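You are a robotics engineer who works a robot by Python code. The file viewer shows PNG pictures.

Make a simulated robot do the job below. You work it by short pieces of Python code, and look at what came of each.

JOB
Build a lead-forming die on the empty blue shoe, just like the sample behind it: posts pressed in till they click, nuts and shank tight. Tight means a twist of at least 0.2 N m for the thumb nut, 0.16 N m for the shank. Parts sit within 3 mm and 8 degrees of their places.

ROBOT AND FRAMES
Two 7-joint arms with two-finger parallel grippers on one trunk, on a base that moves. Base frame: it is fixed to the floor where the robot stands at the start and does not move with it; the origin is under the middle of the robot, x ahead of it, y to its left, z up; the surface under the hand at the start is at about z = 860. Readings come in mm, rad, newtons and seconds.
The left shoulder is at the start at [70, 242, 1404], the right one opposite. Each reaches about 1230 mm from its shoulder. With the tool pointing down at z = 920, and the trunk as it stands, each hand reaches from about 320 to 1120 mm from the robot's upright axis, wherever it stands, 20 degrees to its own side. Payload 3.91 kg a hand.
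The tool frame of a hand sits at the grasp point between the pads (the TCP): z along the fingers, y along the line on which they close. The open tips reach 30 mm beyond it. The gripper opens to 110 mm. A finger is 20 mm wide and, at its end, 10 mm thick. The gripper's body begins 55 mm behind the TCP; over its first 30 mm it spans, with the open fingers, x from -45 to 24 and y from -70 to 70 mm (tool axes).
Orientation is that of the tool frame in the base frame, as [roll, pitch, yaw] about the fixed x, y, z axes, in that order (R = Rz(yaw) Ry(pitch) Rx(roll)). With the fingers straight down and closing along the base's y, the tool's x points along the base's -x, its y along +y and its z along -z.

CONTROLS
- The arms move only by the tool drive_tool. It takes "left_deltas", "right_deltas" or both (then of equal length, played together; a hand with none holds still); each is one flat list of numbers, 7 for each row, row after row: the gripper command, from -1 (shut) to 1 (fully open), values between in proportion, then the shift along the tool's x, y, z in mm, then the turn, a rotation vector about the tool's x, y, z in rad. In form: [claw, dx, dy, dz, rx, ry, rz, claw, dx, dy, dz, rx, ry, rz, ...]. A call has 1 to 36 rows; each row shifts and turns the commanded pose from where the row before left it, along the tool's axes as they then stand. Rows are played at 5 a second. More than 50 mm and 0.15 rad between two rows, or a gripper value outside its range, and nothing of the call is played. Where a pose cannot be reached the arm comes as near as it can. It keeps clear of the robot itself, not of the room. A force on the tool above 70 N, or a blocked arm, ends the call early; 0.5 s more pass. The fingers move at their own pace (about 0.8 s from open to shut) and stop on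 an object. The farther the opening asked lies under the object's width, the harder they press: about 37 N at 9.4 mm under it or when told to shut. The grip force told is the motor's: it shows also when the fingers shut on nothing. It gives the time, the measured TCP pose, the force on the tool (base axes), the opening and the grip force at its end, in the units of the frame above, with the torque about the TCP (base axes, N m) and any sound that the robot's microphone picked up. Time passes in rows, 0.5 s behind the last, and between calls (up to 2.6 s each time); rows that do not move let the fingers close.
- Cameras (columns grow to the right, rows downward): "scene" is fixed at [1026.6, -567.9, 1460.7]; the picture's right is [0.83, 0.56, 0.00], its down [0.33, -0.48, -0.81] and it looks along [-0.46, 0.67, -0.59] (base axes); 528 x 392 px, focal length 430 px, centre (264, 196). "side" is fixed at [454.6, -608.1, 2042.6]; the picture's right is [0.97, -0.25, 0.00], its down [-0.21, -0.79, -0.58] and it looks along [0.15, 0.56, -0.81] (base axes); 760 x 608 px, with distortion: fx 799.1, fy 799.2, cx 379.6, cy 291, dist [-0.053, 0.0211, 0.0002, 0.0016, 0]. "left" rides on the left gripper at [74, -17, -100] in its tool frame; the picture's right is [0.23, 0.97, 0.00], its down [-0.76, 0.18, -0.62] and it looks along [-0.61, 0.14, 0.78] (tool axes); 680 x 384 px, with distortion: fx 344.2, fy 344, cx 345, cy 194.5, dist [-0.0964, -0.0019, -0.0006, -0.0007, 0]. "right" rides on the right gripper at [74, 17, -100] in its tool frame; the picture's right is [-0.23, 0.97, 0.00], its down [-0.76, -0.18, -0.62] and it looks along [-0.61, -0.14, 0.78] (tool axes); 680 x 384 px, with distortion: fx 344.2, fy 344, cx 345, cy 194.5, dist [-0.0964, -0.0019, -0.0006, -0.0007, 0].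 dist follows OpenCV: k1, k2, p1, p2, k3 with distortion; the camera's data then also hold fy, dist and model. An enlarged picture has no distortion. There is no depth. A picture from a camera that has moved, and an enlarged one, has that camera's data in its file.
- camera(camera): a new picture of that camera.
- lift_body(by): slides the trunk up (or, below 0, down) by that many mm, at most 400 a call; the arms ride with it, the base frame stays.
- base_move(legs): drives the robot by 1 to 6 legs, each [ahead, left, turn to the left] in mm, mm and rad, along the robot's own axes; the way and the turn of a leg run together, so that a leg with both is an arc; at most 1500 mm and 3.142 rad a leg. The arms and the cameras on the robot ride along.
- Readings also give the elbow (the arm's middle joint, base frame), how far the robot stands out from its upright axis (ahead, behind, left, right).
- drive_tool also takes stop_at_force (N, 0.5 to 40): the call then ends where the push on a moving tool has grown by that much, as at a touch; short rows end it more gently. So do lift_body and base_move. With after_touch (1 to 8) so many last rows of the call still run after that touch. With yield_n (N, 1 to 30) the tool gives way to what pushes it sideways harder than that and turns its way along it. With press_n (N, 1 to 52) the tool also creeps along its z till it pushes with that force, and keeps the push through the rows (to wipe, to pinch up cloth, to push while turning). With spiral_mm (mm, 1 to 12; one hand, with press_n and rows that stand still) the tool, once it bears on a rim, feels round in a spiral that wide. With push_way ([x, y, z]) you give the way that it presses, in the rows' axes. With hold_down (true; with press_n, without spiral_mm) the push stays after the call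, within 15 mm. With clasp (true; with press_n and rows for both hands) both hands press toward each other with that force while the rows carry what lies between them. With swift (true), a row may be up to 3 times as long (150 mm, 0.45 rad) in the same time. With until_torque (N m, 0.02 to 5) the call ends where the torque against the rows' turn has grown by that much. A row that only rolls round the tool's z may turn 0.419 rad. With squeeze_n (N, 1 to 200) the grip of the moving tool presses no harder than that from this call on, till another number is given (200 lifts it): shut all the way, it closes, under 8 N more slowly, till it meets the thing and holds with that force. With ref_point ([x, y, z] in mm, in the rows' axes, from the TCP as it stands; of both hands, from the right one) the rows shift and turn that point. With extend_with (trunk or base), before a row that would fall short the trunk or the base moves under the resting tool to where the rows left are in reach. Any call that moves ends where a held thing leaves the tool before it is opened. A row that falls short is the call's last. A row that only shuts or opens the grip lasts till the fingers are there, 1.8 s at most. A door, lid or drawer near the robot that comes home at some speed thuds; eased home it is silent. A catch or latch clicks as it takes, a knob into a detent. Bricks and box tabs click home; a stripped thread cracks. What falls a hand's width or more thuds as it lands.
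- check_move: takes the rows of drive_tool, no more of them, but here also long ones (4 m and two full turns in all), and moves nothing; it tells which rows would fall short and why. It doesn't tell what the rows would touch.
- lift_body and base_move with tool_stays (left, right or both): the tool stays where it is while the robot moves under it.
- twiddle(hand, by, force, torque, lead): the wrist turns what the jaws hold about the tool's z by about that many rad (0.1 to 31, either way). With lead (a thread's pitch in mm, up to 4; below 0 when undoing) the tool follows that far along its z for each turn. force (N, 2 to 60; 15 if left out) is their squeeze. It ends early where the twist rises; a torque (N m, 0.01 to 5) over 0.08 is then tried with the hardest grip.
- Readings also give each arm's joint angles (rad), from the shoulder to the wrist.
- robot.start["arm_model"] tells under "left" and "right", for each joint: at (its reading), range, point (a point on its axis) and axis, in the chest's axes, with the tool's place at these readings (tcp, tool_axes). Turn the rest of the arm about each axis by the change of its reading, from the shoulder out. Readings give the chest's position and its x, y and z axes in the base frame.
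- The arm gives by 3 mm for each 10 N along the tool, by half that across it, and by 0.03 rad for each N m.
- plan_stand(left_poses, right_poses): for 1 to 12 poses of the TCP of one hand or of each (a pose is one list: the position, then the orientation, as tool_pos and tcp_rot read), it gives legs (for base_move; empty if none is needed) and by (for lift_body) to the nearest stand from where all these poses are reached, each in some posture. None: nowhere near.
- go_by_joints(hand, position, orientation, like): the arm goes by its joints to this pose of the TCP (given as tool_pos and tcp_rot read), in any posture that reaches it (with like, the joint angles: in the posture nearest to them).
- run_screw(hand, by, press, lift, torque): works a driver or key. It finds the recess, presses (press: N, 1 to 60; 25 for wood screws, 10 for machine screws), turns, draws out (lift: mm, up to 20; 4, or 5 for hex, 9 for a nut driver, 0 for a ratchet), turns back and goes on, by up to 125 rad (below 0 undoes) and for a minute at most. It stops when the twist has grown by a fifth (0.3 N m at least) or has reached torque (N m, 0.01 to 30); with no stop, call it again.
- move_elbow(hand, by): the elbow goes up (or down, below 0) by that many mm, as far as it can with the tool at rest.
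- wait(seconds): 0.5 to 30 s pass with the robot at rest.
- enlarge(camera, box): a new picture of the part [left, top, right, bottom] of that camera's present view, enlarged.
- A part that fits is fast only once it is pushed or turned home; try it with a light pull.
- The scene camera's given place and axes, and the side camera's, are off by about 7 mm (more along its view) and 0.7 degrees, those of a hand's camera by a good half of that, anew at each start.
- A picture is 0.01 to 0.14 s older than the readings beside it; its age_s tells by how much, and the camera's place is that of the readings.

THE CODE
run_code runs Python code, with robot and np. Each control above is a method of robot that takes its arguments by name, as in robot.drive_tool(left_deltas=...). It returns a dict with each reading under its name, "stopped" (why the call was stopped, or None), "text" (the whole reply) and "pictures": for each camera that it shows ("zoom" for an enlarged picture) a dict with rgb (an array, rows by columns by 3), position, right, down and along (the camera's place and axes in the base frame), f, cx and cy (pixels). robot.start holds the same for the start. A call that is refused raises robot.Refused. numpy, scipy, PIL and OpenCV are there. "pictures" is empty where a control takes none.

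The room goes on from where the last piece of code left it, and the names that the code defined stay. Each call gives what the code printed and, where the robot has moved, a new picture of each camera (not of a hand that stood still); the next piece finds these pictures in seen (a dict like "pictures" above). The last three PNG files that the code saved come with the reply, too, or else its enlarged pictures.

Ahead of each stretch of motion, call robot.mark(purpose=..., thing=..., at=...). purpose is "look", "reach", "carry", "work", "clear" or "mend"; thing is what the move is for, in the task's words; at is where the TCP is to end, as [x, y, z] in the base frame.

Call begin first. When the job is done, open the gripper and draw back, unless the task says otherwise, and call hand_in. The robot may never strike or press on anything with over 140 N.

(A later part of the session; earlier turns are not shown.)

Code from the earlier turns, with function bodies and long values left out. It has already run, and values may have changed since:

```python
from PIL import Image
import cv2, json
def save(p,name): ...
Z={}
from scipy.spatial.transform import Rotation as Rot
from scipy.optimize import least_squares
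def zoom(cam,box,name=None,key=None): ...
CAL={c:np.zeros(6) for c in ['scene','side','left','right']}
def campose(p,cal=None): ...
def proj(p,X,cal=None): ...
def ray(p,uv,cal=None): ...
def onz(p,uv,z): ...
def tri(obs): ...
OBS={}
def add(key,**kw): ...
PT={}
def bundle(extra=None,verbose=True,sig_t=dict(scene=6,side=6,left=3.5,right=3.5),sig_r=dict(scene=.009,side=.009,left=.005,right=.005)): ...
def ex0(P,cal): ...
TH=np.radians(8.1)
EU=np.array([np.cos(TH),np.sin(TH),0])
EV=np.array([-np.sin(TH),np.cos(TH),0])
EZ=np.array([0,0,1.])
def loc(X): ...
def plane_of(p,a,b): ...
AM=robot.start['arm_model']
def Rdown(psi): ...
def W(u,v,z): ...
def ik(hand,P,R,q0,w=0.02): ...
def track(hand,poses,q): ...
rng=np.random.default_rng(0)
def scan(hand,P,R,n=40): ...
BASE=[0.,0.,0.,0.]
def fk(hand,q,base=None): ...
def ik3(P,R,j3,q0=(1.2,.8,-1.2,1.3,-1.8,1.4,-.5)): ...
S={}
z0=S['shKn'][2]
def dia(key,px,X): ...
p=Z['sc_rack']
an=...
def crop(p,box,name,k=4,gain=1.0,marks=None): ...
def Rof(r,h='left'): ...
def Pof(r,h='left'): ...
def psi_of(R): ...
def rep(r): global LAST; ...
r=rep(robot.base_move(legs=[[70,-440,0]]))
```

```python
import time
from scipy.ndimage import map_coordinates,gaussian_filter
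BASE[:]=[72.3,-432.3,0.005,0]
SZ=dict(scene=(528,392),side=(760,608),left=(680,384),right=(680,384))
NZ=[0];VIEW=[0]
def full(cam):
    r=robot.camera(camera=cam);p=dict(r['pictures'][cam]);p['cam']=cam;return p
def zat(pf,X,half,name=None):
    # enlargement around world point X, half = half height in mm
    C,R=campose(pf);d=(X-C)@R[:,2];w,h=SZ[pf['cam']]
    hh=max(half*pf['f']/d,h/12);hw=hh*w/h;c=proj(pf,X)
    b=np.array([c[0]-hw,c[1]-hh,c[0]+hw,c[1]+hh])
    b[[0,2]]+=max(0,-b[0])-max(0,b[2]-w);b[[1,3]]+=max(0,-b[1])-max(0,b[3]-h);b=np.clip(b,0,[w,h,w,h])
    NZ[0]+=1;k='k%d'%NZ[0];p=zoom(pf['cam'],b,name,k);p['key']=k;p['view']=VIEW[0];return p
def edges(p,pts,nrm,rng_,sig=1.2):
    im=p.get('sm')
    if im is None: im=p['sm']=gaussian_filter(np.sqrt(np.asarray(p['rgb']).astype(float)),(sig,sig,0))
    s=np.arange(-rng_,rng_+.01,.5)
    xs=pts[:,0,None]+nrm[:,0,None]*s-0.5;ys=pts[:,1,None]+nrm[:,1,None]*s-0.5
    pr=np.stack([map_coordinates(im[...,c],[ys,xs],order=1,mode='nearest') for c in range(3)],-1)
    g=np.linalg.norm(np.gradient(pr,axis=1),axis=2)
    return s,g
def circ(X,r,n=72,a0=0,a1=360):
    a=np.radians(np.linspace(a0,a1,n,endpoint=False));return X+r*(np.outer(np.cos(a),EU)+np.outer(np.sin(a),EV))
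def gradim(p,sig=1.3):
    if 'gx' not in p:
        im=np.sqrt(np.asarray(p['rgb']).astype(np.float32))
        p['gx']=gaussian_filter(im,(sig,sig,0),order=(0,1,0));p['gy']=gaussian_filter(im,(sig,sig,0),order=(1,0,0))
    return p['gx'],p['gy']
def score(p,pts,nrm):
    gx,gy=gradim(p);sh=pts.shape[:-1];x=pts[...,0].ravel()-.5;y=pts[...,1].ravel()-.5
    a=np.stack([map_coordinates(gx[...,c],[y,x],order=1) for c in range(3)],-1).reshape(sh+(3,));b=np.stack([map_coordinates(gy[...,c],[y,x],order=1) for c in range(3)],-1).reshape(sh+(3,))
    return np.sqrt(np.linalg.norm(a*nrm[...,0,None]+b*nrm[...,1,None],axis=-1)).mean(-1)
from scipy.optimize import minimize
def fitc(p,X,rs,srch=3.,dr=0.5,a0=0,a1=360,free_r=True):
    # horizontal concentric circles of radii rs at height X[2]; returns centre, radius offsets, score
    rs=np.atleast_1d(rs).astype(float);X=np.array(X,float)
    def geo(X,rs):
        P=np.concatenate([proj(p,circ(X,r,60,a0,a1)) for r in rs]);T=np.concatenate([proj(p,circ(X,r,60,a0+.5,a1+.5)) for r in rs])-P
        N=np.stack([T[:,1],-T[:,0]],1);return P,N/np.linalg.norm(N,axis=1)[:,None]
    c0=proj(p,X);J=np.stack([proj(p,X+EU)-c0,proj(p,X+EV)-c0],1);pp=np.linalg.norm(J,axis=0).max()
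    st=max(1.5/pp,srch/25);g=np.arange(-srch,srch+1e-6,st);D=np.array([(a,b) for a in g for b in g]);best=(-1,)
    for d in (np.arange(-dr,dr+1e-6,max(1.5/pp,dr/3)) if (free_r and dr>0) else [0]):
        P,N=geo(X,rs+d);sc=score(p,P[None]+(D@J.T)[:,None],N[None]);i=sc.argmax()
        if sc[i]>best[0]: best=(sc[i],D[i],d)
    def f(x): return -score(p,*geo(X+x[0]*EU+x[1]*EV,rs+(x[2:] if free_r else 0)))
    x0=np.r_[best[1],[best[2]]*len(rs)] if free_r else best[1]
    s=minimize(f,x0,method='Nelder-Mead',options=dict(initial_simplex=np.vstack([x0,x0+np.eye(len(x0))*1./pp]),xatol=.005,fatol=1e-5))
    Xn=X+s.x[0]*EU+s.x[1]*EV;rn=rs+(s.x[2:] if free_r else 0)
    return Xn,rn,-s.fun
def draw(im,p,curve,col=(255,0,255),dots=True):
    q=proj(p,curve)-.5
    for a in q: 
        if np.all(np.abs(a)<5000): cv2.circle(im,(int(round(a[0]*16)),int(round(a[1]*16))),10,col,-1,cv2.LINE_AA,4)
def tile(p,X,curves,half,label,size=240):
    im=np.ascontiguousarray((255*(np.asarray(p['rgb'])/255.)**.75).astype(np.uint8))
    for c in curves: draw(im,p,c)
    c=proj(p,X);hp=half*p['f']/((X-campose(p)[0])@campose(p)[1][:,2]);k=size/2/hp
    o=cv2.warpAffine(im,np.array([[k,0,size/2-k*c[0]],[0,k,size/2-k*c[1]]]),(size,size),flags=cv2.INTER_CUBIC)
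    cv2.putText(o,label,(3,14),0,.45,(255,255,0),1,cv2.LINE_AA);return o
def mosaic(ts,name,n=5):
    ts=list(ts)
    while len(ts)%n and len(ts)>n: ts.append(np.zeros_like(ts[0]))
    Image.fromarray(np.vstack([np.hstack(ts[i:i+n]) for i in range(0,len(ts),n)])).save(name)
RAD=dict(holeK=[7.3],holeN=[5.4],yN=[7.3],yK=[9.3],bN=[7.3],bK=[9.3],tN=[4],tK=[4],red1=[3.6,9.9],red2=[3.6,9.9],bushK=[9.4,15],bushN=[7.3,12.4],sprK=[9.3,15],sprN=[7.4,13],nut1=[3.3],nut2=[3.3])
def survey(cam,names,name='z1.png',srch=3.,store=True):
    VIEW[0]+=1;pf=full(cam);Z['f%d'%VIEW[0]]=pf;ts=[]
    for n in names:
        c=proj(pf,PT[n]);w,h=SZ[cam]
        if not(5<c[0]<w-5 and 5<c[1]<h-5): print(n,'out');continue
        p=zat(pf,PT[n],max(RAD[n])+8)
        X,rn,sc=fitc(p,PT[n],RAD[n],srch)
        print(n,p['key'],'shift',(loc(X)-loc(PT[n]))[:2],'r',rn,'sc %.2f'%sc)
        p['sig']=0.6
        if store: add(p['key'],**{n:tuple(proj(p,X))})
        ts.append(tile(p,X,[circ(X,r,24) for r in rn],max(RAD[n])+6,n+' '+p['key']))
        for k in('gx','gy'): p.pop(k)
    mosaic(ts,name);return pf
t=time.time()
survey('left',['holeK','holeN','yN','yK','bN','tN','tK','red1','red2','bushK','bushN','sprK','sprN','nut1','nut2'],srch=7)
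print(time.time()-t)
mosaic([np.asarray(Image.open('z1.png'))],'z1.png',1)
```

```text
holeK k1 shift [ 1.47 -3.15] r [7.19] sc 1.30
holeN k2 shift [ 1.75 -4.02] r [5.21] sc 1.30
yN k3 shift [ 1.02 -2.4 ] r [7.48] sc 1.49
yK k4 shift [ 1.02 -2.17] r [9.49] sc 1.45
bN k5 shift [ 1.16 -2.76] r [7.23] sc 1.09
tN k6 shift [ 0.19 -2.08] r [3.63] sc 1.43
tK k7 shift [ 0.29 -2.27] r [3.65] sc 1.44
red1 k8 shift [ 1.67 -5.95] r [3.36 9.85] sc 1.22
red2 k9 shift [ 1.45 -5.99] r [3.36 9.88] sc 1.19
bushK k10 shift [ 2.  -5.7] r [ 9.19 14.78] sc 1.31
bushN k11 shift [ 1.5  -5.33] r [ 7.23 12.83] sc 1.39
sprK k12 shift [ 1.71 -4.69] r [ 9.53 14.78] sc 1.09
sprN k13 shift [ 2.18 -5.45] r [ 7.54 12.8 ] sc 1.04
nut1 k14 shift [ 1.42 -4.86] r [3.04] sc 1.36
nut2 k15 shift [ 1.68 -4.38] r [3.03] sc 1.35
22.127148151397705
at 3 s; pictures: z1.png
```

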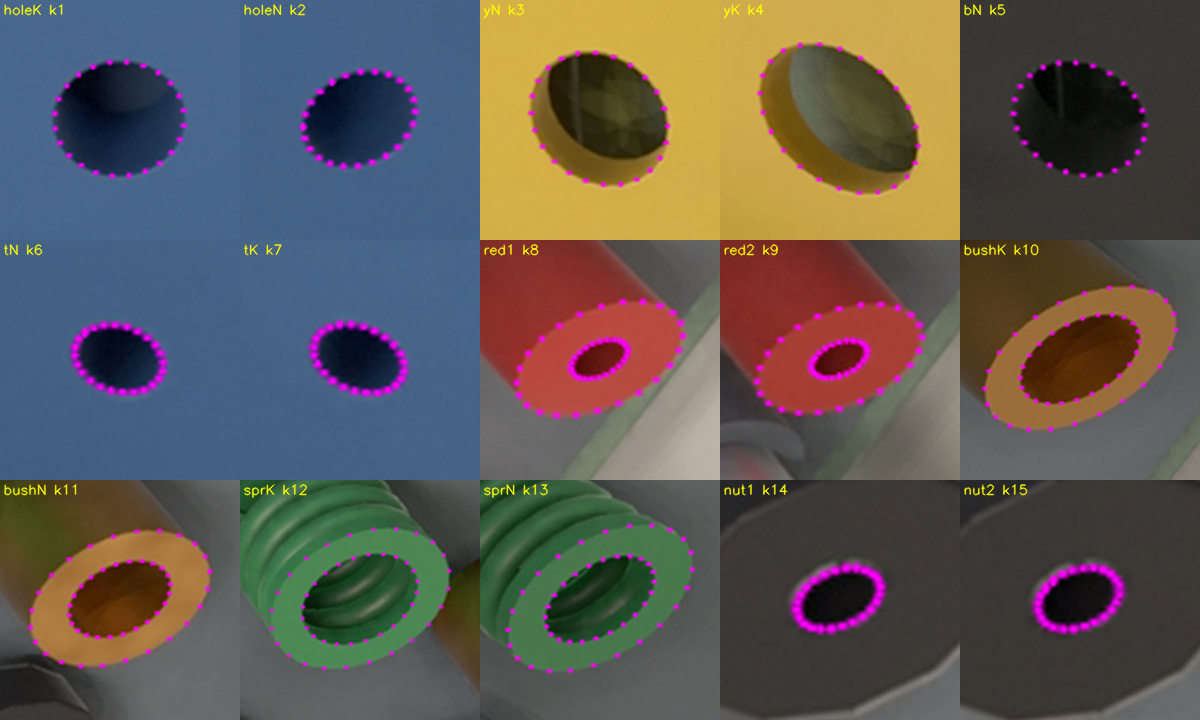

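```python
RAD.update(holeK=[7.25],holeN=[5.25],yN=[7.5],yK=[9.5],bN=[7.3],bK=[9.3],tN=[3.7],tK=[3.7],red1=[3.4,10],red2=[3.4,10],bushK=[9.3,15],bushN=[7.3,13],sprK=[9.6,15],sprN=[7.6,13],nut1=[3.1],nut2=[3.1])
survey('side',['holeK','holeN','yN','yK','bN','bK','tN','tK','red2','nut1','nut2'],'z1.png',srch=1.5)
survey('scene',['holeK','holeN','yN','yK','bN','bK','tN','tK','red1','red2','bushK','bushN','sprK','sprN','nut1','nut2'],'z2.png',srch=1.5)
s=bundle(ex0,verbose=False)
def show(names=None):
    for c in CAL: print(c,CAL[c][:3],np.degrees(CAL[c][3:]))
    for n in (names or PT):
        if n in OBS: print(n,loc(PT[n]),{k:round(float(np.linalg.norm(proj(Z[k],PT[n])-uv)),1) for k,uv in OBS[n].items()})
show()
```

```text
holeK k16 shift [0.03 0.06] r [7.28] sc 1.30
holeN k17 shift [ 0.1  -0.22] r [5.27] sc 1.37
yN k18 shift [-0.16 -0.06] r [7.52] sc 1.39
yK k19 shift [ 0.3  -0.51] r [9.5] sc 1.38
bN k20 shift [ 0.26 -0.3 ] r [7.34] sc 0.68
bK k21 shift [ 0.41 -0.43] r [9.39] sc 0.60
tN k22 shift [-0.01  0.  ] r [3.76] sc 1.28
tK k23 shift [ 0.02 -0.14] r [3.77] sc 1.25
red2 k24 shift [-0.28 -0.62] r [3.47 9.9 ] sc 1.24
nut1 k25 shift [-0.34 -0.37] r [3.15] sc 1.37
nut2 k26 shift [-0.13 -0.04] r [3.16] sc 1.36
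holeK k27 shift [-0.09  0.26] r [7.21] sc 1.38
holeN k28 shift [0.19 0.18] r [5.2] sc 1.42
yN k29 shift [ 0.03 -0.35] r [7.47] sc 1.56
yK k30 shift [ 0.35 -0.62] r [9.47] sc 1.56
bN k31 shift [ 0.49 -0.52] r [7.32] sc 1.16
bK k32 shift [ 0.41 -0.52] r [9.29] sc 1.05
tN k33 shift [ 0.34 -0.49] r [3.74] sc 1.42
tK k34 shift [-0.16 -0.17] r [3.75] sc 1.45
red1 k35 shift [ 0.94 -0.56] r [3.32 9.79] sc 1.36
red2 k36 shift [ 0.96 -0.49] r [3.33 9.79] sc 1.34
bushK k37 shift [ 0.87 -0.52] r [ 9.17 14.78] sc 1.38
bushN k38 shift [ 0.62 -0.65] r [ 7.18 12.85] sc 1.46
sprK k39 shift [ 0.46 -0.12] r [ 9.54 14.9 ] sc 1.21
sprN k40 shift [ 0.46 -0.09] r [ 7.38 12.82] sc 1.06
nut1 k41 shift [ 0.52 -0.03] r [3.] sc 1.49
nut2 k42 shift [0.31 0.59] r [2.9] sc 1.49
scene [ 6.67  2.09 -8.65] [-0.28  0.41 -0.26]
side [ 5.34  1.21 -3.28] [0.37 0.16 0.52]
left [ 0.77 -3.54 -0.74] [ 0.34  0.03 -0.54]
right [ 1.55 -0.96 -0.72] [0.14 0.05 0.  ]
scA [-103.83  384.27  866.4 ] {'sc_tray': 0.3, 'si_tray': 1.0, 'z3': 1.1}
scB [175.07 385.42 866.42] {'sc_tray': 0.4, 'z3': 0.3, 'l3': 0.5}
postK [140.94 302.99 960.87] {'sc_tray': 1.6, 'si_tray': 0.4, 'l3': 1.5}
postN [140.41 360.71 960.9 ] {'sc_tray': 1.9, 'si_tray': 0.2, 'l3': 1.3}
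red1 [ 63.67 354.73 891.48] {'sc_tray': 1.9, 'si_tray': 0.9, 'l2': 0.3, 'k8': 0.1, 'k35': 0.1}
red2 [108.3  353.01 891.49] {'sc_tray': 1.0, 'si_tray': 1.5, 'l2': 0.2, 'k9': 0.2, 'k24': 0.2, 'k36': 0.2}
bushK [-16.32 333.2  891.73] {'sc_tray': 1.1, 'si_tray': 1.2, 'l2': 1.5, 'k10': 0.1, 'k37': 0.2}
bushN [ 30.95 236.82 891.61] {'sc_tray': 0.5, 'si_tray': 1.5, 'l2': 0.2, 'k11': 0.2, 'k38': 0.1}
sprN [-66.68 314.35 893.66] {'sc_tray': 1.3, 'si_tray': 0.5, 'l1': 0.8, 'k13': 0.1, 'k40': 0.1}
sprK [ 16.14 189.71 893.65] {'sc_tray': 1.1, 'si_tray': 1.4, 'l2': 0.5, 'k12': 0.0, 'k39': 0.2}
shank [-67.65 203.04 909.06] {'sc_tray': 0.4, 'si_tray': 0.4, 'l1': 0.1}
nut1 [ 70.76 244.32 881.85] {'sc_tray': 0.2, 'si_tray': 0.8, 'l2': 0.6, 'k14': 0.2, 'k25': 0.3, 'k41': 0.3}
nut2 [ 70.94 186.38 881.75] {'sc_tray': 0.4, 'l2': 0.4, 'k15': 0.0, 'k26': 0.1, 'k42': 0.3}
holeN [  1.38  73.32 881.29] {'sc_tray': 0.3, 'l_shoe': 0.5, 'sc_shoe': 0.3, 'si_shoe': 0.8, 'k2': 0.1, 'k17': 0.2, 'k28': 0.3}
pinN [  1.48  41.04 891.22] {'sc_tray': 0.9, 'l_shoe': 0.4, 'sc_shoe': 0.5, 'si_shoe': 0.3}
scD [-102.79  161.11  866.43] {'si_tray': 0.3, 'z3': 0.4}
holeK [  1.77 -70.61 881.3 ] {'l_shoe': 0.9, 'sc_shoe': 0.7, 'si_shoe': 0.2, 'k1': 0.1, 'k16': 0.1, 'k27': 0.1}
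pinK [  1.53 -38.82 891.07] {'l_shoe': 1.2, 'sc_shoe': 0.3, 'si_shoe': 0.7}
sh1 [-53.02 -98.19 881.1 ] {'l_shoe': 1.2, 'sc_shoe': 1.6, 'si_shoe': 2.4}
sh2 [-53.36 100.79 881.27] {'l_shoe': 0.4, 'sc_shoe': 0.7, 'si_shoe': 0.2}
sh4 [ 56.51 -98.39 881.25] {'l_shoe': 0.7, 'sc_shoe': 0.8}
pk1 [-12.61 -14.32 881.23] {'l_shoe': 0.2, 'sc_shoe': 1.4, 'si_shoe': 0.9}
pk2 [-12.69  16.95 881.17] {'l_shoe': 0.9, 'sc_shoe': 0.5, 'si_shoe': 0.6}
pk3 [ 16.19  16.69 881.3 ] {'l_shoe': 0.2, 'sc_shoe': 1.6, 'si_shoe': 0.5}
pk4 [ 16.14 -13.75 881.18] {'l_shoe': 0.5, 'sc_shoe': 0.5, 'si_shoe': 0.4}
sh3 [ 56.23 100.94 881.27] {'sc_shoe': 1.1, 'si_shoe': 0.5}
tabK [   1.61 -110.38  869.04] {'sc_shoe': 0.9, 'si_shoe': 0.3, 'sc_rack': 0.2, 'r_rack': 0.6}
yN [ -67.87 -201.77  883.35] {'sc_rack': 0.4, 'si_rack': 0.8, 'k3': 0.1, 'k18': 0.1, 'k29': 0.1}
yK [ -67.49 -345.62  883.26] {'sc_rack': 1.1, 'r_rack': 0.4, 'k4': 0.1, 'k19': 0.1, 'k30': 0.1}
bN [  27.01 -201.32  885.41] {'sc_rack': 0.9, 'r_rack': 0.5, 'k5': 0.2, 'k20': 0.2, 'k31': 0.2}
bK [  27.45 -345.32  885.37] {'sc_rack': 1.0, 'r_rack': 0.6, 'k21': 0.0, 'k32': 0.1}
stN [  26.68 -232.39  915.92] {'sc_rack': 0.2, 'r_rack': 0.1}
stK [  27.28 -312.77  915.93] {'sc_rack': 0.4, 'r_rack': 0.3}
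tN [ 122.08 -233.1   885.23] {'sc_rack': 0.7, 'r_rack': 1.0, 'si_rack': 0.3, 'k6': 0.1, 'k22': 0.2, 'k33': 0.1}
tK [ 122.35 -313.06  885.12] {'sc_rack': 0.2, 'r_rack': 0.2, 'si_rack': 0.5, 'k7': 0.2, 'k23': 0.3, 'k34': 0.2}
tS [ 122.16 -272.71  895.7 ] {'sc_rack': 0.4, 'r_rack': 0.3, 'si_rack': 0.1}
rk1 [ 156.33 -214.09  866.88] {'sc_rack': 0.7, 'r_rack': 0.1, 'si_rack': 0.4}
rk2 [ 156.41 -332.56  866.88] {'sc_rack': 0.2, 'si_rack': 0.2}
rk3 [-102.04 -215.07  866.9 ] {'sc_rack': 0.3, 'si_rack': 0.2}
at 3 s; pictures: z1.png, z2.png
```

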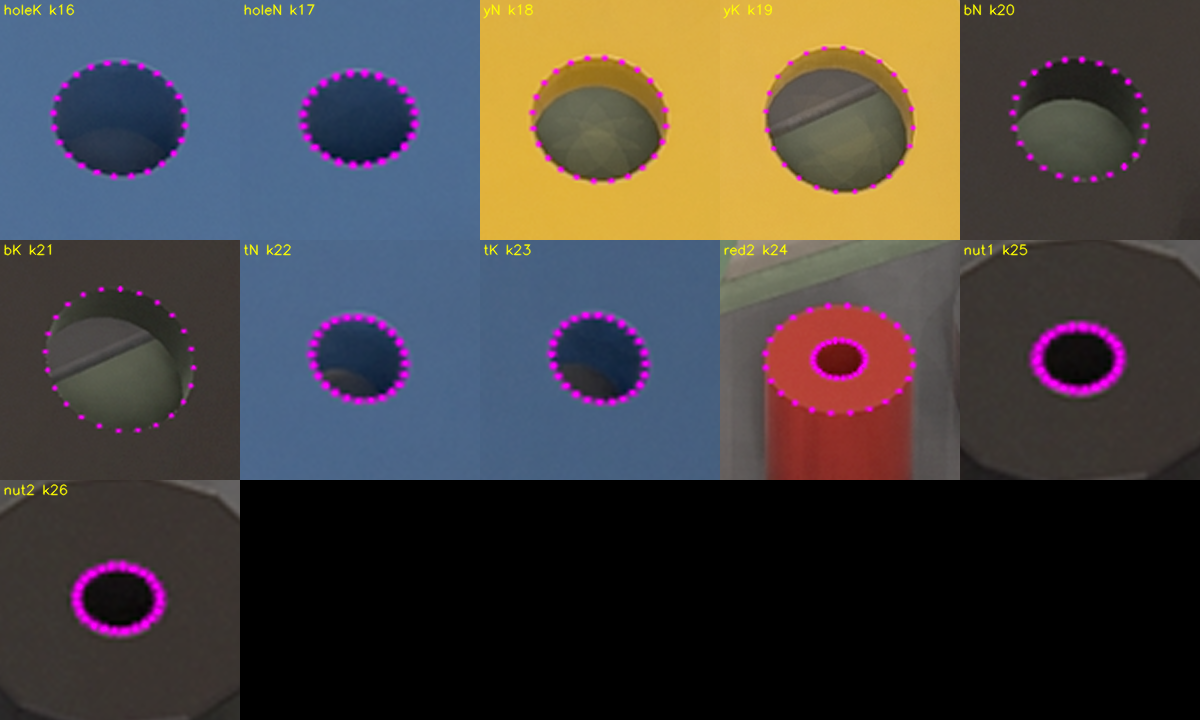

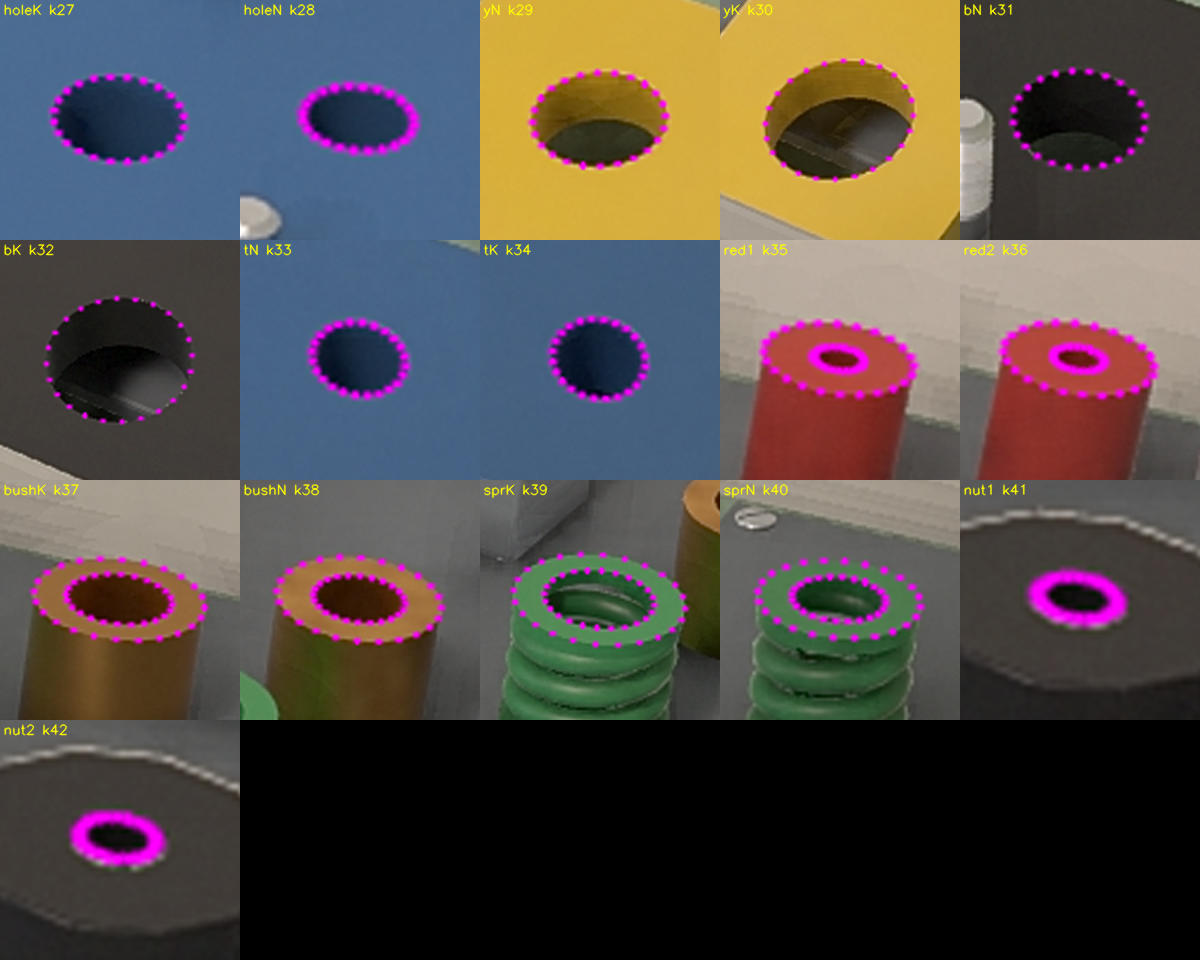

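```python
q0=np.array(LAST['left_joint angles'])
def seg_d(X,A,B):
    t=np.clip((X-A)@(B-A)/((B-A)@(B-A)),0,1);return np.linalg.norm(X-A-t*(B-A))
P1=W(40,60,1190)
for j3 in (-1.2,-2.0,-2.5):
    q1,e=ik3(P1,Rdown(90),j3);print(q1,e)
    A=fk('left',q0)[0];B=fk('left',q1)[0]
    for s_ in np.linspace(0,1,9):
        T,R,pts=fk('left',q0+(q1-q0)*s_);print('   ',loc(T).round(),round(seg_d(T,A,B)),'z',R[:,2],'elbow',loc(pts[3]).round(),'wrist',loc(pts[5]).round())
def deltas(P0,R0,poses,claw):
    rows=[];cl=np.broadcast_to(claw,len(poses))
    for (P,R),c in zip(poses,cl):
        rows+=[float(c),*(R0.T@(P-P0)),*Rot.from_matrix(R0.T@R).as_rotvec()];P0,R0=P,R
    return [float(x) for x in rows]
r=robot.check_move(left_deltas=deltas(Pof(LAST),Rof(LAST),[(P1,Rdown(90)),(W(140,360,1000),Rdown(90))],1));print(r['text'])
```

```text
[ 1.2   1.4  -1.2   1.83 -1.63  1.59 -1.01] 3.3620321593452793e-13
    [-170.  -94. 1219.] 0 z [ 0.01  0.   -1.  ] elbow [-282. -356. 1820.] wrist [-171.  -94. 1408.]
    [-292.  115. 1239.] 242 z [-0.26  0.01 -0.97] elbow [-204. -245. 1776.] wrist [-244.  107. 1422.]
    [-502.  244. 1335.] 488 z [-0.59 -0.09 -0.8 ] elbow [-156. -137. 1710.] wrist [-388.  246. 1486.]
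    [-685.  235. 1533.] 687 z [-0.81 -0.35 -0.47] elbow [-137.  -38. 1635.] wrist [-524.  280. 1621.]
    [-709.   95. 1772.] 795 z [-0.69 -0.71 -0.1 ] elbow [-146.   49. 1559.] wrist [-559.  211. 1791.]
    [-517.  -90. 1915.] 778 z [-0.22 -0.97  0.04] elbow [-179.  125. 1488.] wrist [-449.   87. 1908.]
    [-201. -198. 1841.] 631 z [ 0.29 -0.93 -0.23] elbow [-233.  191. 1428.] wrist [-232.  -16. 1884.]
    [  40. -145. 1549.] 381 z [ 0.42 -0.54 -0.73] elbow [-308.  249. 1386.] wrist [ -24.  -32. 1688.]
    [  40.   60. 1190.] 0 z [-0. -0. -1.] elbow [-402.  295. 1370.] wrist [  40.   60. 1380.]
[ 1.91  1.39 -2.    1.83 -1.54  1.46 -1.01] 2.9766700095302676e-11
    [-170.  -94. 1219.] 0 z [ 0.01  0.   -1.  ] elbow [-282. -356. 1820.] wrist [-171.  -94. 1408.]
    [-302.  148. 1287.] 283 z [-0.17  0.07 -0.98] elbow [-241. -238. 1811.] wrist [-272.  130. 1474.]
    [-555.  264. 1405.] 558 z [-0.47  0.   -0.88] elbow [-221. -129. 1786.] wrist [-467.  251. 1573.]
    [-783.  190. 1596.] 774 z [-0.69 -0.29 -0.66] elbow [-217.  -34. 1749.] wrist [-645.  225. 1721.]
    [-822.  -29. 1813.] 884 z [-0.61 -0.69 -0.39] elbow [-224.   48. 1702.] wrist [-688.   85. 1886.]
    [-606. -249. 1941.] 858 z [-0.19 -0.95 -0.26] elbow [-239.  119. 1645.] wrist [-545.  -76. 1990.]
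    [-243. -321. 1866.] 690 z [ 0.3  -0.85 -0.43] elbow [-268.  185. 1577.] wrist [-276. -152. 1947.]
    [  38. -192. 1574.] 418 z [ 0.41 -0.45 -0.79] elbow [-319.  245. 1504.] wrist [ -28.  -96. 1725.]
    [  40.   60. 1190.] 0 z [-0. -0. -1.] elbow [-399.  294. 1432.] wrist [  40.   60. 1380.]
[ 2.32  1.32 -2.5   1.83 -1.45  1.34 -1.02] 8.598952851299701e-14
    [-170.  -94. 1219.] 0 z [ 0.01  0.   -1.  ] elbow [-282. -356. 1820.] wrist [-171.  -94. 1408.]
    [-311.  168. 1319.] 312 z [-0.12  0.13 -0.98] elbow [-264. -239. 1831.] wrist [-292.  140. 1506.]
    [-595.  271. 1447.] 605 z [-0.4   0.09 -0.91] elbow [-265. -134. 1826.] wrist [-523.  244. 1621.]
    [-849.  149. 1622.] 826 z [-0.63 -0.21 -0.75] elbow [-276.  -44. 1808.] wrist [-725.  172. 1764.]
    [-887. -119. 1814.] 932 z [-0.56 -0.64 -0.53] elbow [-286.   32. 1776.] wrist [-765.  -14. 1915.]
    [-647. -353. 1929.] 894 z [-0.15 -0.9  -0.41] elbow [-295.  101. 1730.] wrist [-595. -188. 2007.]
    [-256. -393. 1859.] 712 z [ 0.31 -0.79 -0.53] elbow [-308.  168. 1664.] wrist [-293. -236. 1959.]
    [  38. -215. 1578.] 429 z [ 0.41 -0.4  -0.82] elbow [-338.  232. 1582.] wrist [ -27. -129. 1734.]
    [  40.   60. 1190.] 0 z [-0. -0. -1.] elbow [-393.  286. 1489.] wrist [  40.   60. 1380.]
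left hand would fall short: row 1, 2 (row 1: joint 2, 7 at its end (1 is at the shoulder); short by 44.0 mm and 0.297 rad; another posture of the arm reaches the last pose; with extend_with the robot looks for a place from which the rows are in reach)
at 3 s; pictures: scene, side
```

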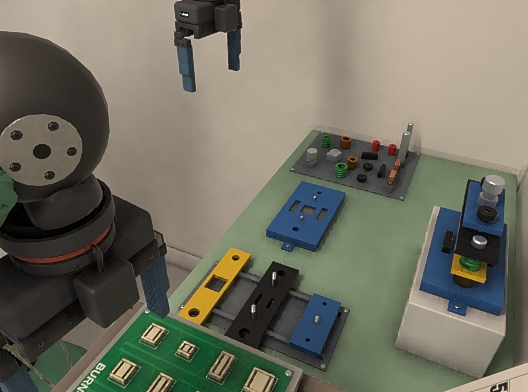

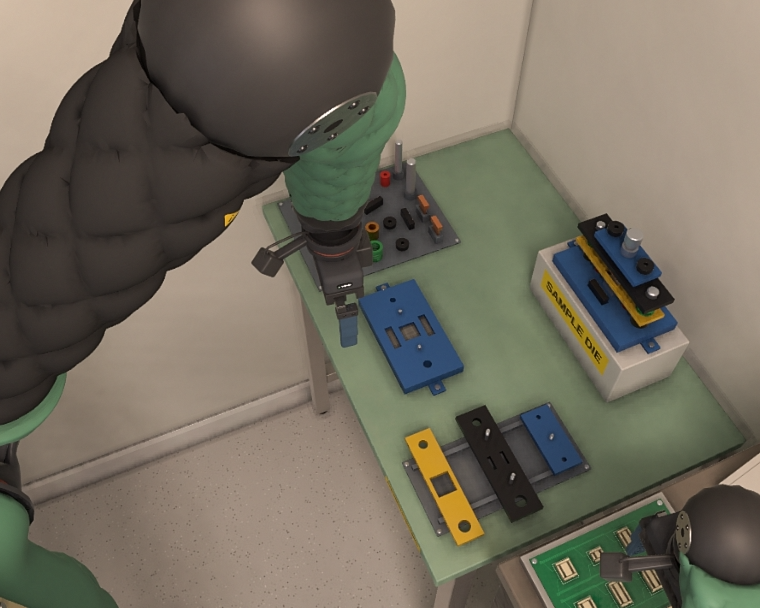

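```python
def postures(P,R,n=60):
    rg=np.array(AM['left']['range']);out=[]
    for i in range(n):
        q,e=ik('left',P,R,rng.uniform(rg[:,0],rg[:,1]),w=0.002)
        if e<0.05 and all(np.abs(q-o).max()>0.15 for o in out): out.append(q)
    return out
def evalpath(qa,qb):
    A=fk('left',qa)[0];B=fk('left',qb)[0];dev=0;zm=1e9;vm=-1e9;tilt=0;ez=1e9
    for s_ in np.linspace(0,1,17):
        T,R,pts=fk('left',qa+(qb-qa)*s_);dev=max(dev,seg_d(T,A,B));zm=min(zm,T[2]);vm=max(vm,loc(T)[1],loc(pts[3])[1],loc(pts[5])[1]);tilt=max(tilt,np.degrees(np.arccos(-R[2,2])));ez=min(ez,pts[3][2])
    return np.array([dev,min(A[2],B[2])-zm,vm,tilt,ez]).round()
t=time.time()
for uvz in [(100,150,1120),(120,250,1100)]:
    print(uvz)
    L=postures(W(*uvz),Rdown(90),70);L.sort(key=lambda q:(np.sign(q[5]),q[2]))
    for q in L: print('  ',q,'el',loc(fk('left',q)[2][3]).round(),evalpath(q0,q))
print(time.time()-t)
```

```text
(100, 150, 1120)
code21:11: RuntimeWarning: invalid value encountered in arccos
  T,R,pts=fk('left',qa+(qb-qa)*s_);dev=max(dev,seg_d(T,A,B));zm=min(zm,T[2]);vm=max(vm,loc(T)[1],loc(pts[3])[1],loc(pts[5])[1]);tilt=max(tilt,np.degrees(np.arccos(-R[2,2])));ez=min(ez,pts[3][2])
   [ 1.93  1.31 -2.2   1.57  1.67 -1.3   1.92] el [-365.  279. 1442.] [1074.    0.  408.  136. 1442.]
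   [ 1.67  1.35 -1.86  1.57  1.59 -1.37  1.92] el [-372.  284. 1408.] [1035.    0.  416.  145. 1408.]
   [ 0.53  1.13 -0.33  1.57  1.18 -1.79  1.85] el [-381.  250. 1213.] [ 811.   -0.  471.  167. 1207.]
   [-0.8   2.54 -0.28  1.57  2.84 -0.65  1.31] el [-217.   55. 1686.] [ 953.   14.  441.  166. 1283.]
   [ 0.45  0.93 -0.04  1.57  0.94 -1.99  1.73] el [-364.  195. 1128.] [ 741.    0.  475.  154. 1128.]
   [-0.74  2.26 -0.01  1.57  2.27 -0.82  1.69] el [-282.  168. 1632.] [ 929.   18.  461.  174. 1253.]
   [-0.8   2.04  0.28  1.57  1.95 -1.03  1.85] el [-328.  237. 1554.] [ 900.   31.  478.  175. 1209.]
   [-1.03  1.87  0.69  1.57  1.74 -1.22  1.91] el [-357.  271. 1475.] [ 881.   61.  497.  165. 1153.]
   [ 1.   -0.03  1.05  1.57 -0.94 -1.99  0.46] el [-132. -255. 1128.] [ 310.    0.  328.   85. 1128.]
   [ 1.39 -0.14  1.53  1.57 -1.4  -1.58  0.28] el [ -74. -319. 1310.] [ 196.    0.  241.   67. 1310.]
   [ 1.53 -0.13  1.7   1.57 -1.53 -1.44  0.27] el [ -66. -317. 1377.] [ 167.    0.  215.   62. 1377.]
   [ 1.81 -0.04  2.05  1.57 -1.84 -1.12  0.31] el [ -70. -272. 1517.] [ 116.    0.  163.   50. 1517.]
   [ 2.01  0.09  2.3   1.57 -2.15 -0.89  0.43] el [ -95. -200. 1610.] [  87.    0.  150.   42. 1610.]
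   [ 2.18  1.24 -2.55  1.57 -1.37  1.19 -1.24] el [-352.  267. 1490.] [ 984.    0.  308.   78. 1490.]
   [ 1.65  1.35 -1.84  1.57 -1.55  1.38 -1.22] el [-373.  284. 1405.] [ 912.    0.  301.   91. 1405.]
   [ 1.23  1.35 -1.33  1.57 -1.65  1.48 -1.22] el [-379.  285. 1360.] [ 850.    0.  305.  101. 1360.]
   [ 0.97  1.32 -1.01  1.57 -1.71  1.55 -1.23] el [-382.  282. 1328.] [ 806.    0.  316.  108. 1326.]
   [ 0.85  1.3  -0.85  1.57 -1.75  1.58 -1.24] el [-384.  280. 1309.] [ 785.    0.  320.  112. 1305.]
   [ 0.5   1.09 -0.25  1.57 -2.01  1.84 -1.32] el [-378.  239. 1192.] [ 684.    0.  340.  126. 1187.]
   [ 0.46  0.97 -0.09  1.57 -2.15  1.95 -1.38] el [-369.  208. 1144.] [ 651.   -0.  340.  130. 1144.]
   [-0.74  2.3  -0.05  1.57 -0.8   0.79 -1.49] el [-274.  154. 1643.] [ 873.   11.  380.  134. 1259.]
   [-0.83  1.99  0.37  1.57 -1.25  1.08 -1.27] el [-337.  248. 1534.] [ 815.   26.  403.  138. 1197.]
   [-1.02  1.88  0.68  1.57 -1.4   1.22 -1.23] el [-356.  271. 1477.] [ 795.   45.  415.  141. 1155.]
   [-1.13  1.84  0.84  1.57 -1.45  1.27 -1.23] el [-362.  277. 1454.] [ 792.   56.  422.  143. 1134.]
   [ 1.   -0.03  1.05  1.57  2.2   1.99 -2.68] el [-132. -255. 1128.] [ 148.    0.  224.   13. 1128.]
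   [ 1.88 -0.    2.13  1.57  1.2   1.04 -2.81] el [ -77. -251. 1551.] [  19.   -0.  150.    3. 1551.]
   [ 2.1   0.19  2.43  1.57  0.78  0.78 -2.59] el [-116. -151. 1647.] [  38.    0.  150.    3. 1647.]
   [ 2.18  0.28  2.55  1.57  0.54  0.7  -2.43] el [-139. -100. 1672.] [  42.    0.  150.    3. 1672.]
(120, 250, 1100)
   [ 2.08  1.24 -2.51  1.35  1.84 -1.18  1.68] el [-346.  266. 1473.] [1123.    0.  422.  134. 1473.]
   [ 1.75  1.32 -2.03  1.35  1.68 -1.31  1.71] el [-363.  279. 1417.] [1073.    0.  432.  146. 1417.]
   [ 1.43  1.34 -1.61  1.35  1.58 -1.39  1.71] el [-371.  283. 1380.] [1020.    0.  455.  158. 1380.]
   [ 0.77  1.27 -0.72  1.35  1.34 -1.59  1.69] el [-380.  274. 1290.] [ 892.    0.  490.  175. 1284.]
   [-0.88  2.42 -0.26  1.35  2.84 -0.75  1.19] el [-218.  105. 1630.] [ 945.    0.  498.  171. 1261.]
   [ 0.5   0.86  0.1   1.35  0.73 -1.99  1.45] el [-342.  170. 1113.] [ 691.    0.  506.  143. 1113.]
   [-0.85  2.11  0.13  1.35  2.2  -0.95  1.56] el [-299.  215. 1562.] [ 919.    7.  521.  174. 1216.]
   [-0.91  2.01  0.33  1.35  2.02 -1.05  1.63] el [-323.  243. 1523.] [ 906.   19.  535.  169. 1192.]
   [-0.99  1.93  0.52  1.35  1.9  -1.13  1.67] el [-339.  259. 1490.] [ 897.   33.  544.  164. 1168.]
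   [-1.13  1.87  0.75  1.35  1.79 -1.21  1.69] el [-351.  271. 1457.] [ 895.   53.  557.  159. 1140.]
   [ 1.09  0.12  1.18  1.35 -0.98 -1.86  0.43] el [-109. -179. 1170.] [ 270.    0.  360.   82. 1170.]
   [ 1.22  0.07  1.35  1.35 -1.17 -1.72  0.35] el [ -84. -203. 1229.] [ 226.    0.  328.   75. 1229.]
   [ 1.59  0.08  1.82  1.35 -1.64 -1.34  0.29] el [ -55. -205. 1404.] [ 142.    0.  251.   59. 1404.]
   [ 1.97  0.28  2.33  1.35 -2.28 -0.91  0.48] el [ -95.  -99. 1577.] [ 111.    0.  250.   42. 1577.]
   [ 2.1   1.23 -2.55  1.35 -1.28  1.16 -1.46] el [-344.  264. 1478.] [1013.   -0.  334.   86. 1478.]
   [ 1.91  1.3  -2.24  1.35 -1.4   1.25 -1.44] el [-357.  275. 1439.] [ 983.    0.  332.   91. 1439.]
   [ 1.72  1.33 -1.99  1.35 -1.47  1.31 -1.43] el [-364.  280. 1414.] [ 956.    0.  330.   95. 1414.]
   [ 1.32  1.34 -1.48  1.35 -1.59  1.41 -1.43] el [-373.  283. 1368.] [ 893.    0.  339.  106. 1368.]
   [ 1.18  1.34 -1.29  1.35 -1.64  1.45 -1.43] el [-376.  283. 1351.] [ 868.    0.  339.  110. 1351.]
   [ 1.    1.32 -1.05  1.35 -1.7   1.5  -1.44] el [-378.  281. 1328.] [ 835.    0.  337.  115. 1328.]
   [ 0.77  1.27 -0.73  1.35 -1.8   1.59 -1.45] el [-380.  274. 1290.] [ 789.    0.  351.  122. 1285.]
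   [ 0.63  1.2  -0.49  1.35 -1.9   1.67 -1.47] el [-379.  263. 1252.] [ 752.    0.  362.  127. 1245.]
   [-0.91  2.48 -0.33  1.35 -0.16  0.74 -2.04] el [-202.   82. 1634.] [ 906.    0.  404.  142. 1266.]
   [ 0.52  1.07 -0.2   1.35 -2.09  1.81 -1.54] el [-370.  234. 1190.] [ 702.    0.  371.  134. 1187.]
   [-0.86  2.35 -0.18  1.35 -0.48  0.78 -1.84] el [-238.  135. 1620.] [ 892.    0.  414.  141. 1256.]
   [-0.84  2.16  0.06  1.35 -0.85  0.91 -1.63] el [-287.  200. 1578.] [ 864.    0.  429.  142. 1226.]
   [ 0.5   0.88  0.07  1.35 -2.37  1.97 -1.67] el [-346.  179. 1121.] [ 649.    0.  371.  142. 1121.]
   [ 0.95  0.19  0.98  1.35  2.41  1.99 -2.59] el [-145. -136. 1113.] [ 158.    0.  314.   20. 1113.]
   [ 1.23  0.07  1.36  1.35  1.95  1.71 -2.79] el [ -82. -204. 1233.] [  74.    0.  261.   10. 1233.]
   [ 1.91  0.24  2.25  1.35  0.98  0.97 -2.71] el [ -84. -123. 1555.] [  54.    0.  250.    4. 1555.]
   [ 2.02  0.33  2.41  1.35  0.72  0.86 -2.59] el [-108.  -74. 1596.] [  65.    0.  250.    5. 1596.]
   [ 2.1   0.44  2.55  1.35  0.45  0.78 -2.43] el [-137.  -23. 1622.] [  73.    0.  250.    5. 1622.]
207.81375432014465
at 3 s; pictures: none, as the robot has not moved
```

```python
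P1=W(90,150,1120)
q1,e=ik3(P1,Rdown(90),1.9,q0=(1.7,-0.1,1.9,1.57,-1.7,-1.25,0.3));print(q1,e,evalpath(q0,q1))
for s_ in np.linspace(0,1,7):
    T,R,pts=fk('left',q0+(q1-q0)*s_);print('   ',loc(T).round(),'z',R[:,2],'wrist',loc(pts[5]).round())
def eul(R): return [float(a) for a in Rot.from_matrix(R).as_euler('xyz')]
def fl(X): return [round(float(a),2) for a in X]
robot.mark(purpose='reach',thing='thin guide post',at=fl(W(140,361,955)))
r=rep(robot.go_by_joints(hand='left',position=fl(P1),orientation=eul(Rdown(90)),like=[float(a) for a in q1]))
```

```text
[ 1.7  -0.1   1.9   1.59 -1.7  -1.25  0.25] 4.183900250072752e-14 [ 134.    0.  184.   55. 1461.]
    [-170.  -94. 1219.] z [ 0.01  0.   -1.  ] wrist [-171.  -94. 1408.]
    [-124.   37. 1220.] z [-0.08  0.43 -0.9 ] wrist [-120.  -45. 1391.]
    [ -42.  137. 1242.] z [ 0.07  0.71 -0.7 ] wrist [ -74.    5. 1375.]
    [  56.  181. 1251.] z [ 0.36  0.73 -0.57] wrist [ -32.   53. 1360.]
    [ 127.  177. 1222.] z [ 0.56  0.52 -0.65] wrist [   8.   95. 1346.]
    [ 138.  156. 1165.] z [ 0.45  0.21 -0.87] wrist [  49.  128. 1330.]
    [  90.  150. 1120.] z [-0. -0. -1.] wrist [  90.  150. 1310.]
t 8.8 stop None | tcp [  90.17  149.49 1119.9 ] psi 90.02 lean [0.09 0.  ] | F [ 0.01  0.1  -0.5 ] M [0.0, 0.03, 0.01] w 110.2 g 0.1
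   q [1.674, -0.108, 1.854, 1.621, -1.651, -1.295, 0.218] elbow [ -67. -312. 1452.] chest [88.5, -436.4, 1404.8]
at 9 s; pictures: scene, left, side
```

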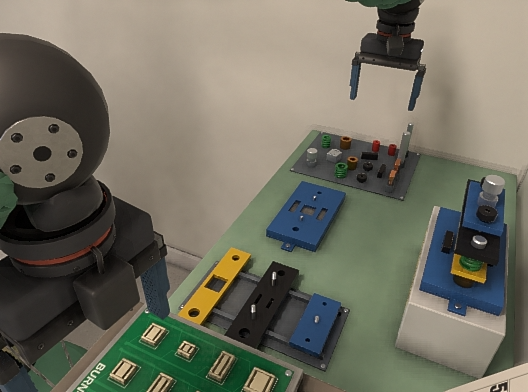

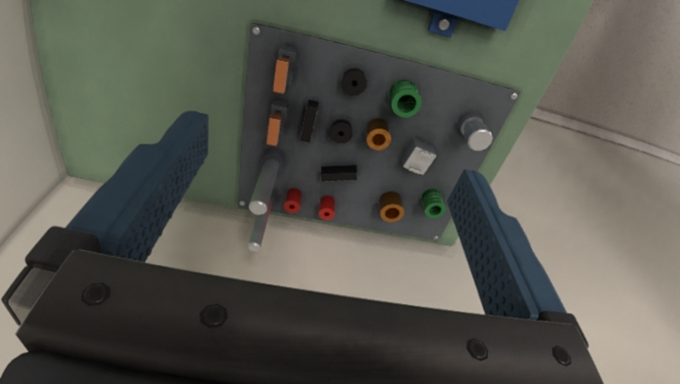

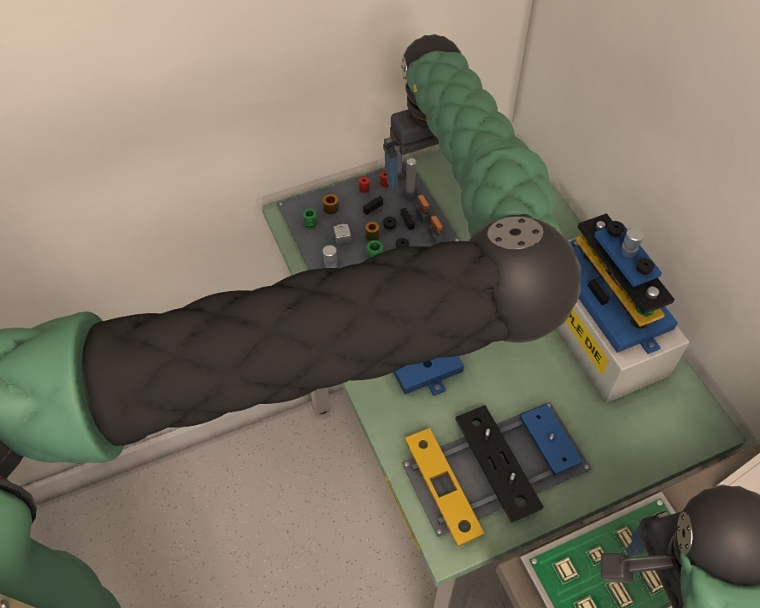

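```python
pf=survey('left',['red1','red2','bushK','bushN','sprK','sprN','nut1','nut2'],'z1.png',srch=6)
pp=zat(pf,(PT['postN']+PT['postK'])/2-[0,0,35],75,'z2.png');print(pp['key'])
Z['l_corner']=zoom('left',[0,100,200,260],'z3.png')
s=bundle(ex0,verbose=False);show(['red1','red2','bushK','bushN','sprK','sprN','nut1','nut2','holeK','holeN','postN','postK'])
```

```text
red1 k43 shift [-0.94  4.41] r [ 3.49 10.05] sc 1.21
red2 k44 shift [-0.71  4.49] r [ 3.49 10.04] sc 1.17
bushK k45 shift [-1.12  4.52] r [ 9.38 15.03] sc 1.28
bushN k46 shift [-0.97  4.09] r [ 7.42 13.02] sc 1.34
sprK k47 shift [-1.14  4.02] r [ 9.71 15.02] sc 1.07
sprN k48 shift [-1.37  4.35] r [ 7.68 13.  ] sc 1.09
nut1 k49 shift [-0.69  4.12] r [3.28] sc 1.22
nut2 k50 shift [-0.78  4.06] r [3.33] sc 1.08
k51
scene [ 6.94  2.82 -7.3 ] [-0.18  0.33 -0.24]
side [ 4.7   0.79 -3.67] [0.37 0.08 0.55]
left [ 2.11 -4.87 -1.52] [ 0.4   0.1  -0.52]
right [ 2.28 -2.62 -1.46] [ 0.24  0.09 -0.  ]
red1 [ 61.39 356.64 891.24] {'sc_tray': 1.9, 'si_tray': 1.0, 'l2': 0.3, 'k8': 0.1, 'k35': 0.1, 'k43': 0.0}
red2 [106.14 355.02 891.18] {'sc_tray': 1.1, 'si_tray': 1.4, 'l2': 0.7, 'k9': 0.1, 'k24': 0.3, 'k36': 0.1, 'k44': 0.3}
bushK [-18.64 335.04 891.7 ] {'sc_tray': 1.0, 'si_tray': 1.2, 'l2': 1.7, 'k10': 0.2, 'k37': 0.3, 'k45': 0.3}
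bushN [ 28.69 238.63 891.34] {'sc_tray': 0.4, 'si_tray': 1.6, 'l2': 0.2, 'k11': 0.1, 'k38': 0.3, 'k46': 0.1}
sprK [ 13.8  191.43 893.47] {'sc_tray': 0.9, 'si_tray': 1.5, 'l2': 0.5, 'k12': 0.1, 'k39': 0.7, 'k47': 0.3}
sprN [-69.08 315.99 893.8 ] {'sc_tray': 1.1, 'si_tray': 0.6, 'l1': 0.8, 'k13': 0.3, 'k40': 0.4, 'k48': 0.3}
nut1 [ 68.67 246.28 881.36] {'sc_tray': 0.4, 'si_tray': 0.8, 'l2': 0.9, 'k14': 0.4, 'k25': 0.3, 'k41': 0.2, 'k49': 0.3}
nut2 [ 68.82 188.27 881.26] {'sc_tray': 0.4, 'l2': 0.7, 'k15': 0.1, 'k26': 0.1, 'k42': 0.3, 'k50': 0.1}
holeK [ -0.22 -68.83 880.57] {'l_shoe': 0.7, 'sc_shoe': 0.6, 'si_shoe': 0.3, 'k1': 0.1, 'k16': 0.2, 'k27': 0.0}
holeN [ -0.7   75.2  880.67] {'sc_tray': 0.4, 'l_shoe': 0.5, 'sc_shoe': 0.5, 'si_shoe': 0.8, 'k2': 0.0, 'k17': 0.3, 'k28': 0.4}
postN [138.23 362.5  960.6 ] {'sc_tray': 1.7, 'si_tray': 0.1, 'l3': 0.8}
postK [138.81 304.81 960.5 ] {'sc_tray': 1.5, 'si_tray': 0.2, 'l3': 1.0}
at 9 s; pictures: z1.png, z2.png, z3.png
```

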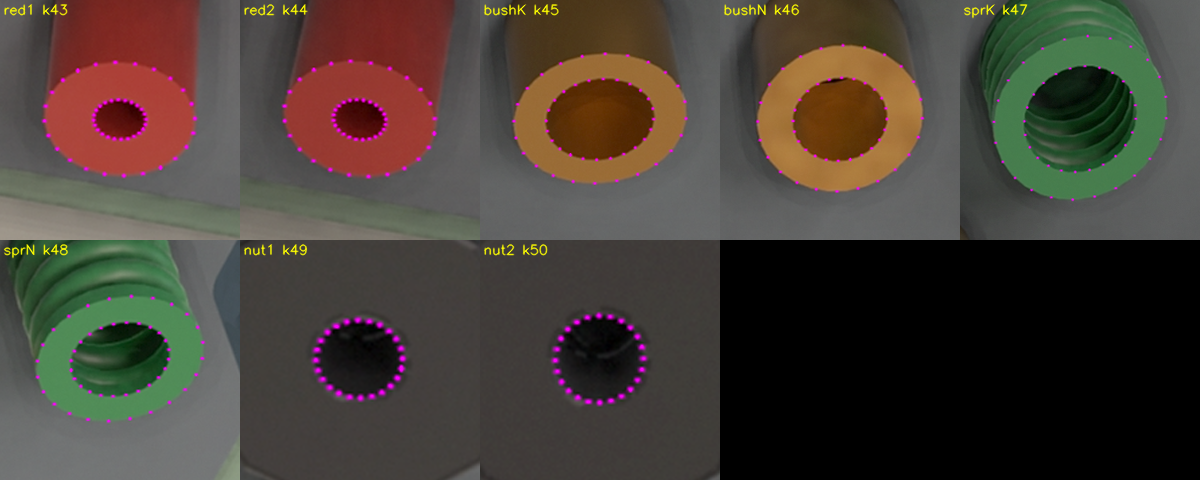

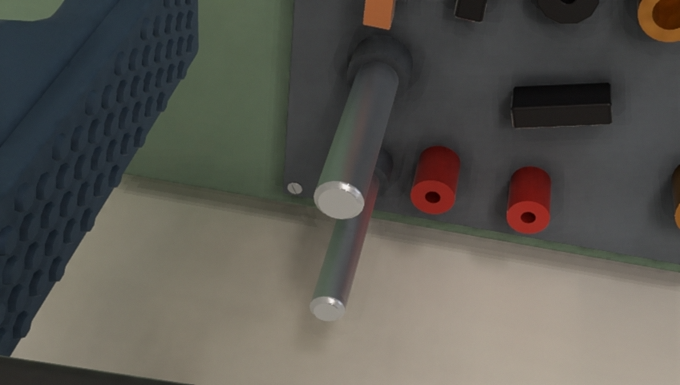

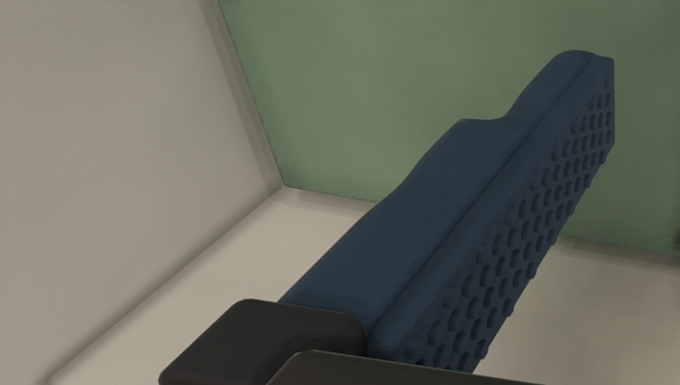

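```python
pl=[plane_of(Z['si_c'],(366,0),(310,330)),plane_of(Z['sc_c'],(528,255),(484,365)),plane_of(Z['l_corner'],(275,194),(50,380))]
def f(x): return [n@(np.array([x[0],x[1],z])-C) for C,n in pl for z in (870,1000)]
s_=least_squares(f,[1100,500]);print('corner',loc([*s_.x,0]),s_.fun)
def intool(p,uv,r,axis,val):
    C,d=ray(p,uv);R=Rof(r);P=Pof(r);C=R.T@(C-P);d=R.T@d;return C+d*(val-C[axis])/d[axis]
p=Z['l_corner']
for uv in [(613,58),(562,52),(505,118),(460,121),(415,172),(380,205),(280,300),(365,335)]: print(uv,intool(p,uv,LAST,0,10))
print('far edge',intool(p,(613,143),LAST,0,-10),intool(p,(480,370),LAST,0,-10))
pN=zat(pf,PT['postN'],14);pK=zat(pf,PT['postK'],14);ts=[]
for p,n,r0 in ((pN,'postN',5),(pK,'postK',7)):
    X,rn,sc=fitc(p,PT[n],[r0],1.5,0.7);print(n,loc(X),rn,sc);ts.append(tile(p,X,[circ(X,rn[0],24)],12,n,400))
mosaic(ts,'z1.png')
Z['fL']=zoom('left',[160,95,273,159],'z2.png');Z['fR']=zoom('left',[420,155,533,219],'z3.png')
```

```text
corner [433.88 419.18   0.  ] [ 1.2   0.92  1.22 -1.74  0.83  0.84]
(613, 58) [ 10.   -55.32  24.9 ]
(562, 52) [ 10.   -63.86  23.08]
(505, 118) [ 10.   -63.55  -1.4 ]
(460, 121) [ 10.   -68.75  -4.53]
(415, 172) [ 10.   -68.16 -18.36]
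(380, 205) [ 10.   -68.44 -26.12]
(280, 300) [ 10.   -69.   -43.81]
(365, 335) [ 10.   -58.83 -46.72]
far edge [-10.   -55.87  26.2 ] [-10.   -55.   -34.08]
postN [138.61 362.6  960.6 ] [6.97] 0.7117398997032567
postK [138.56 306.46 960.5 ] [7.44] 0.6530351740220584
at 9 s; pictures: z1.png, z2.png, z3.png
```

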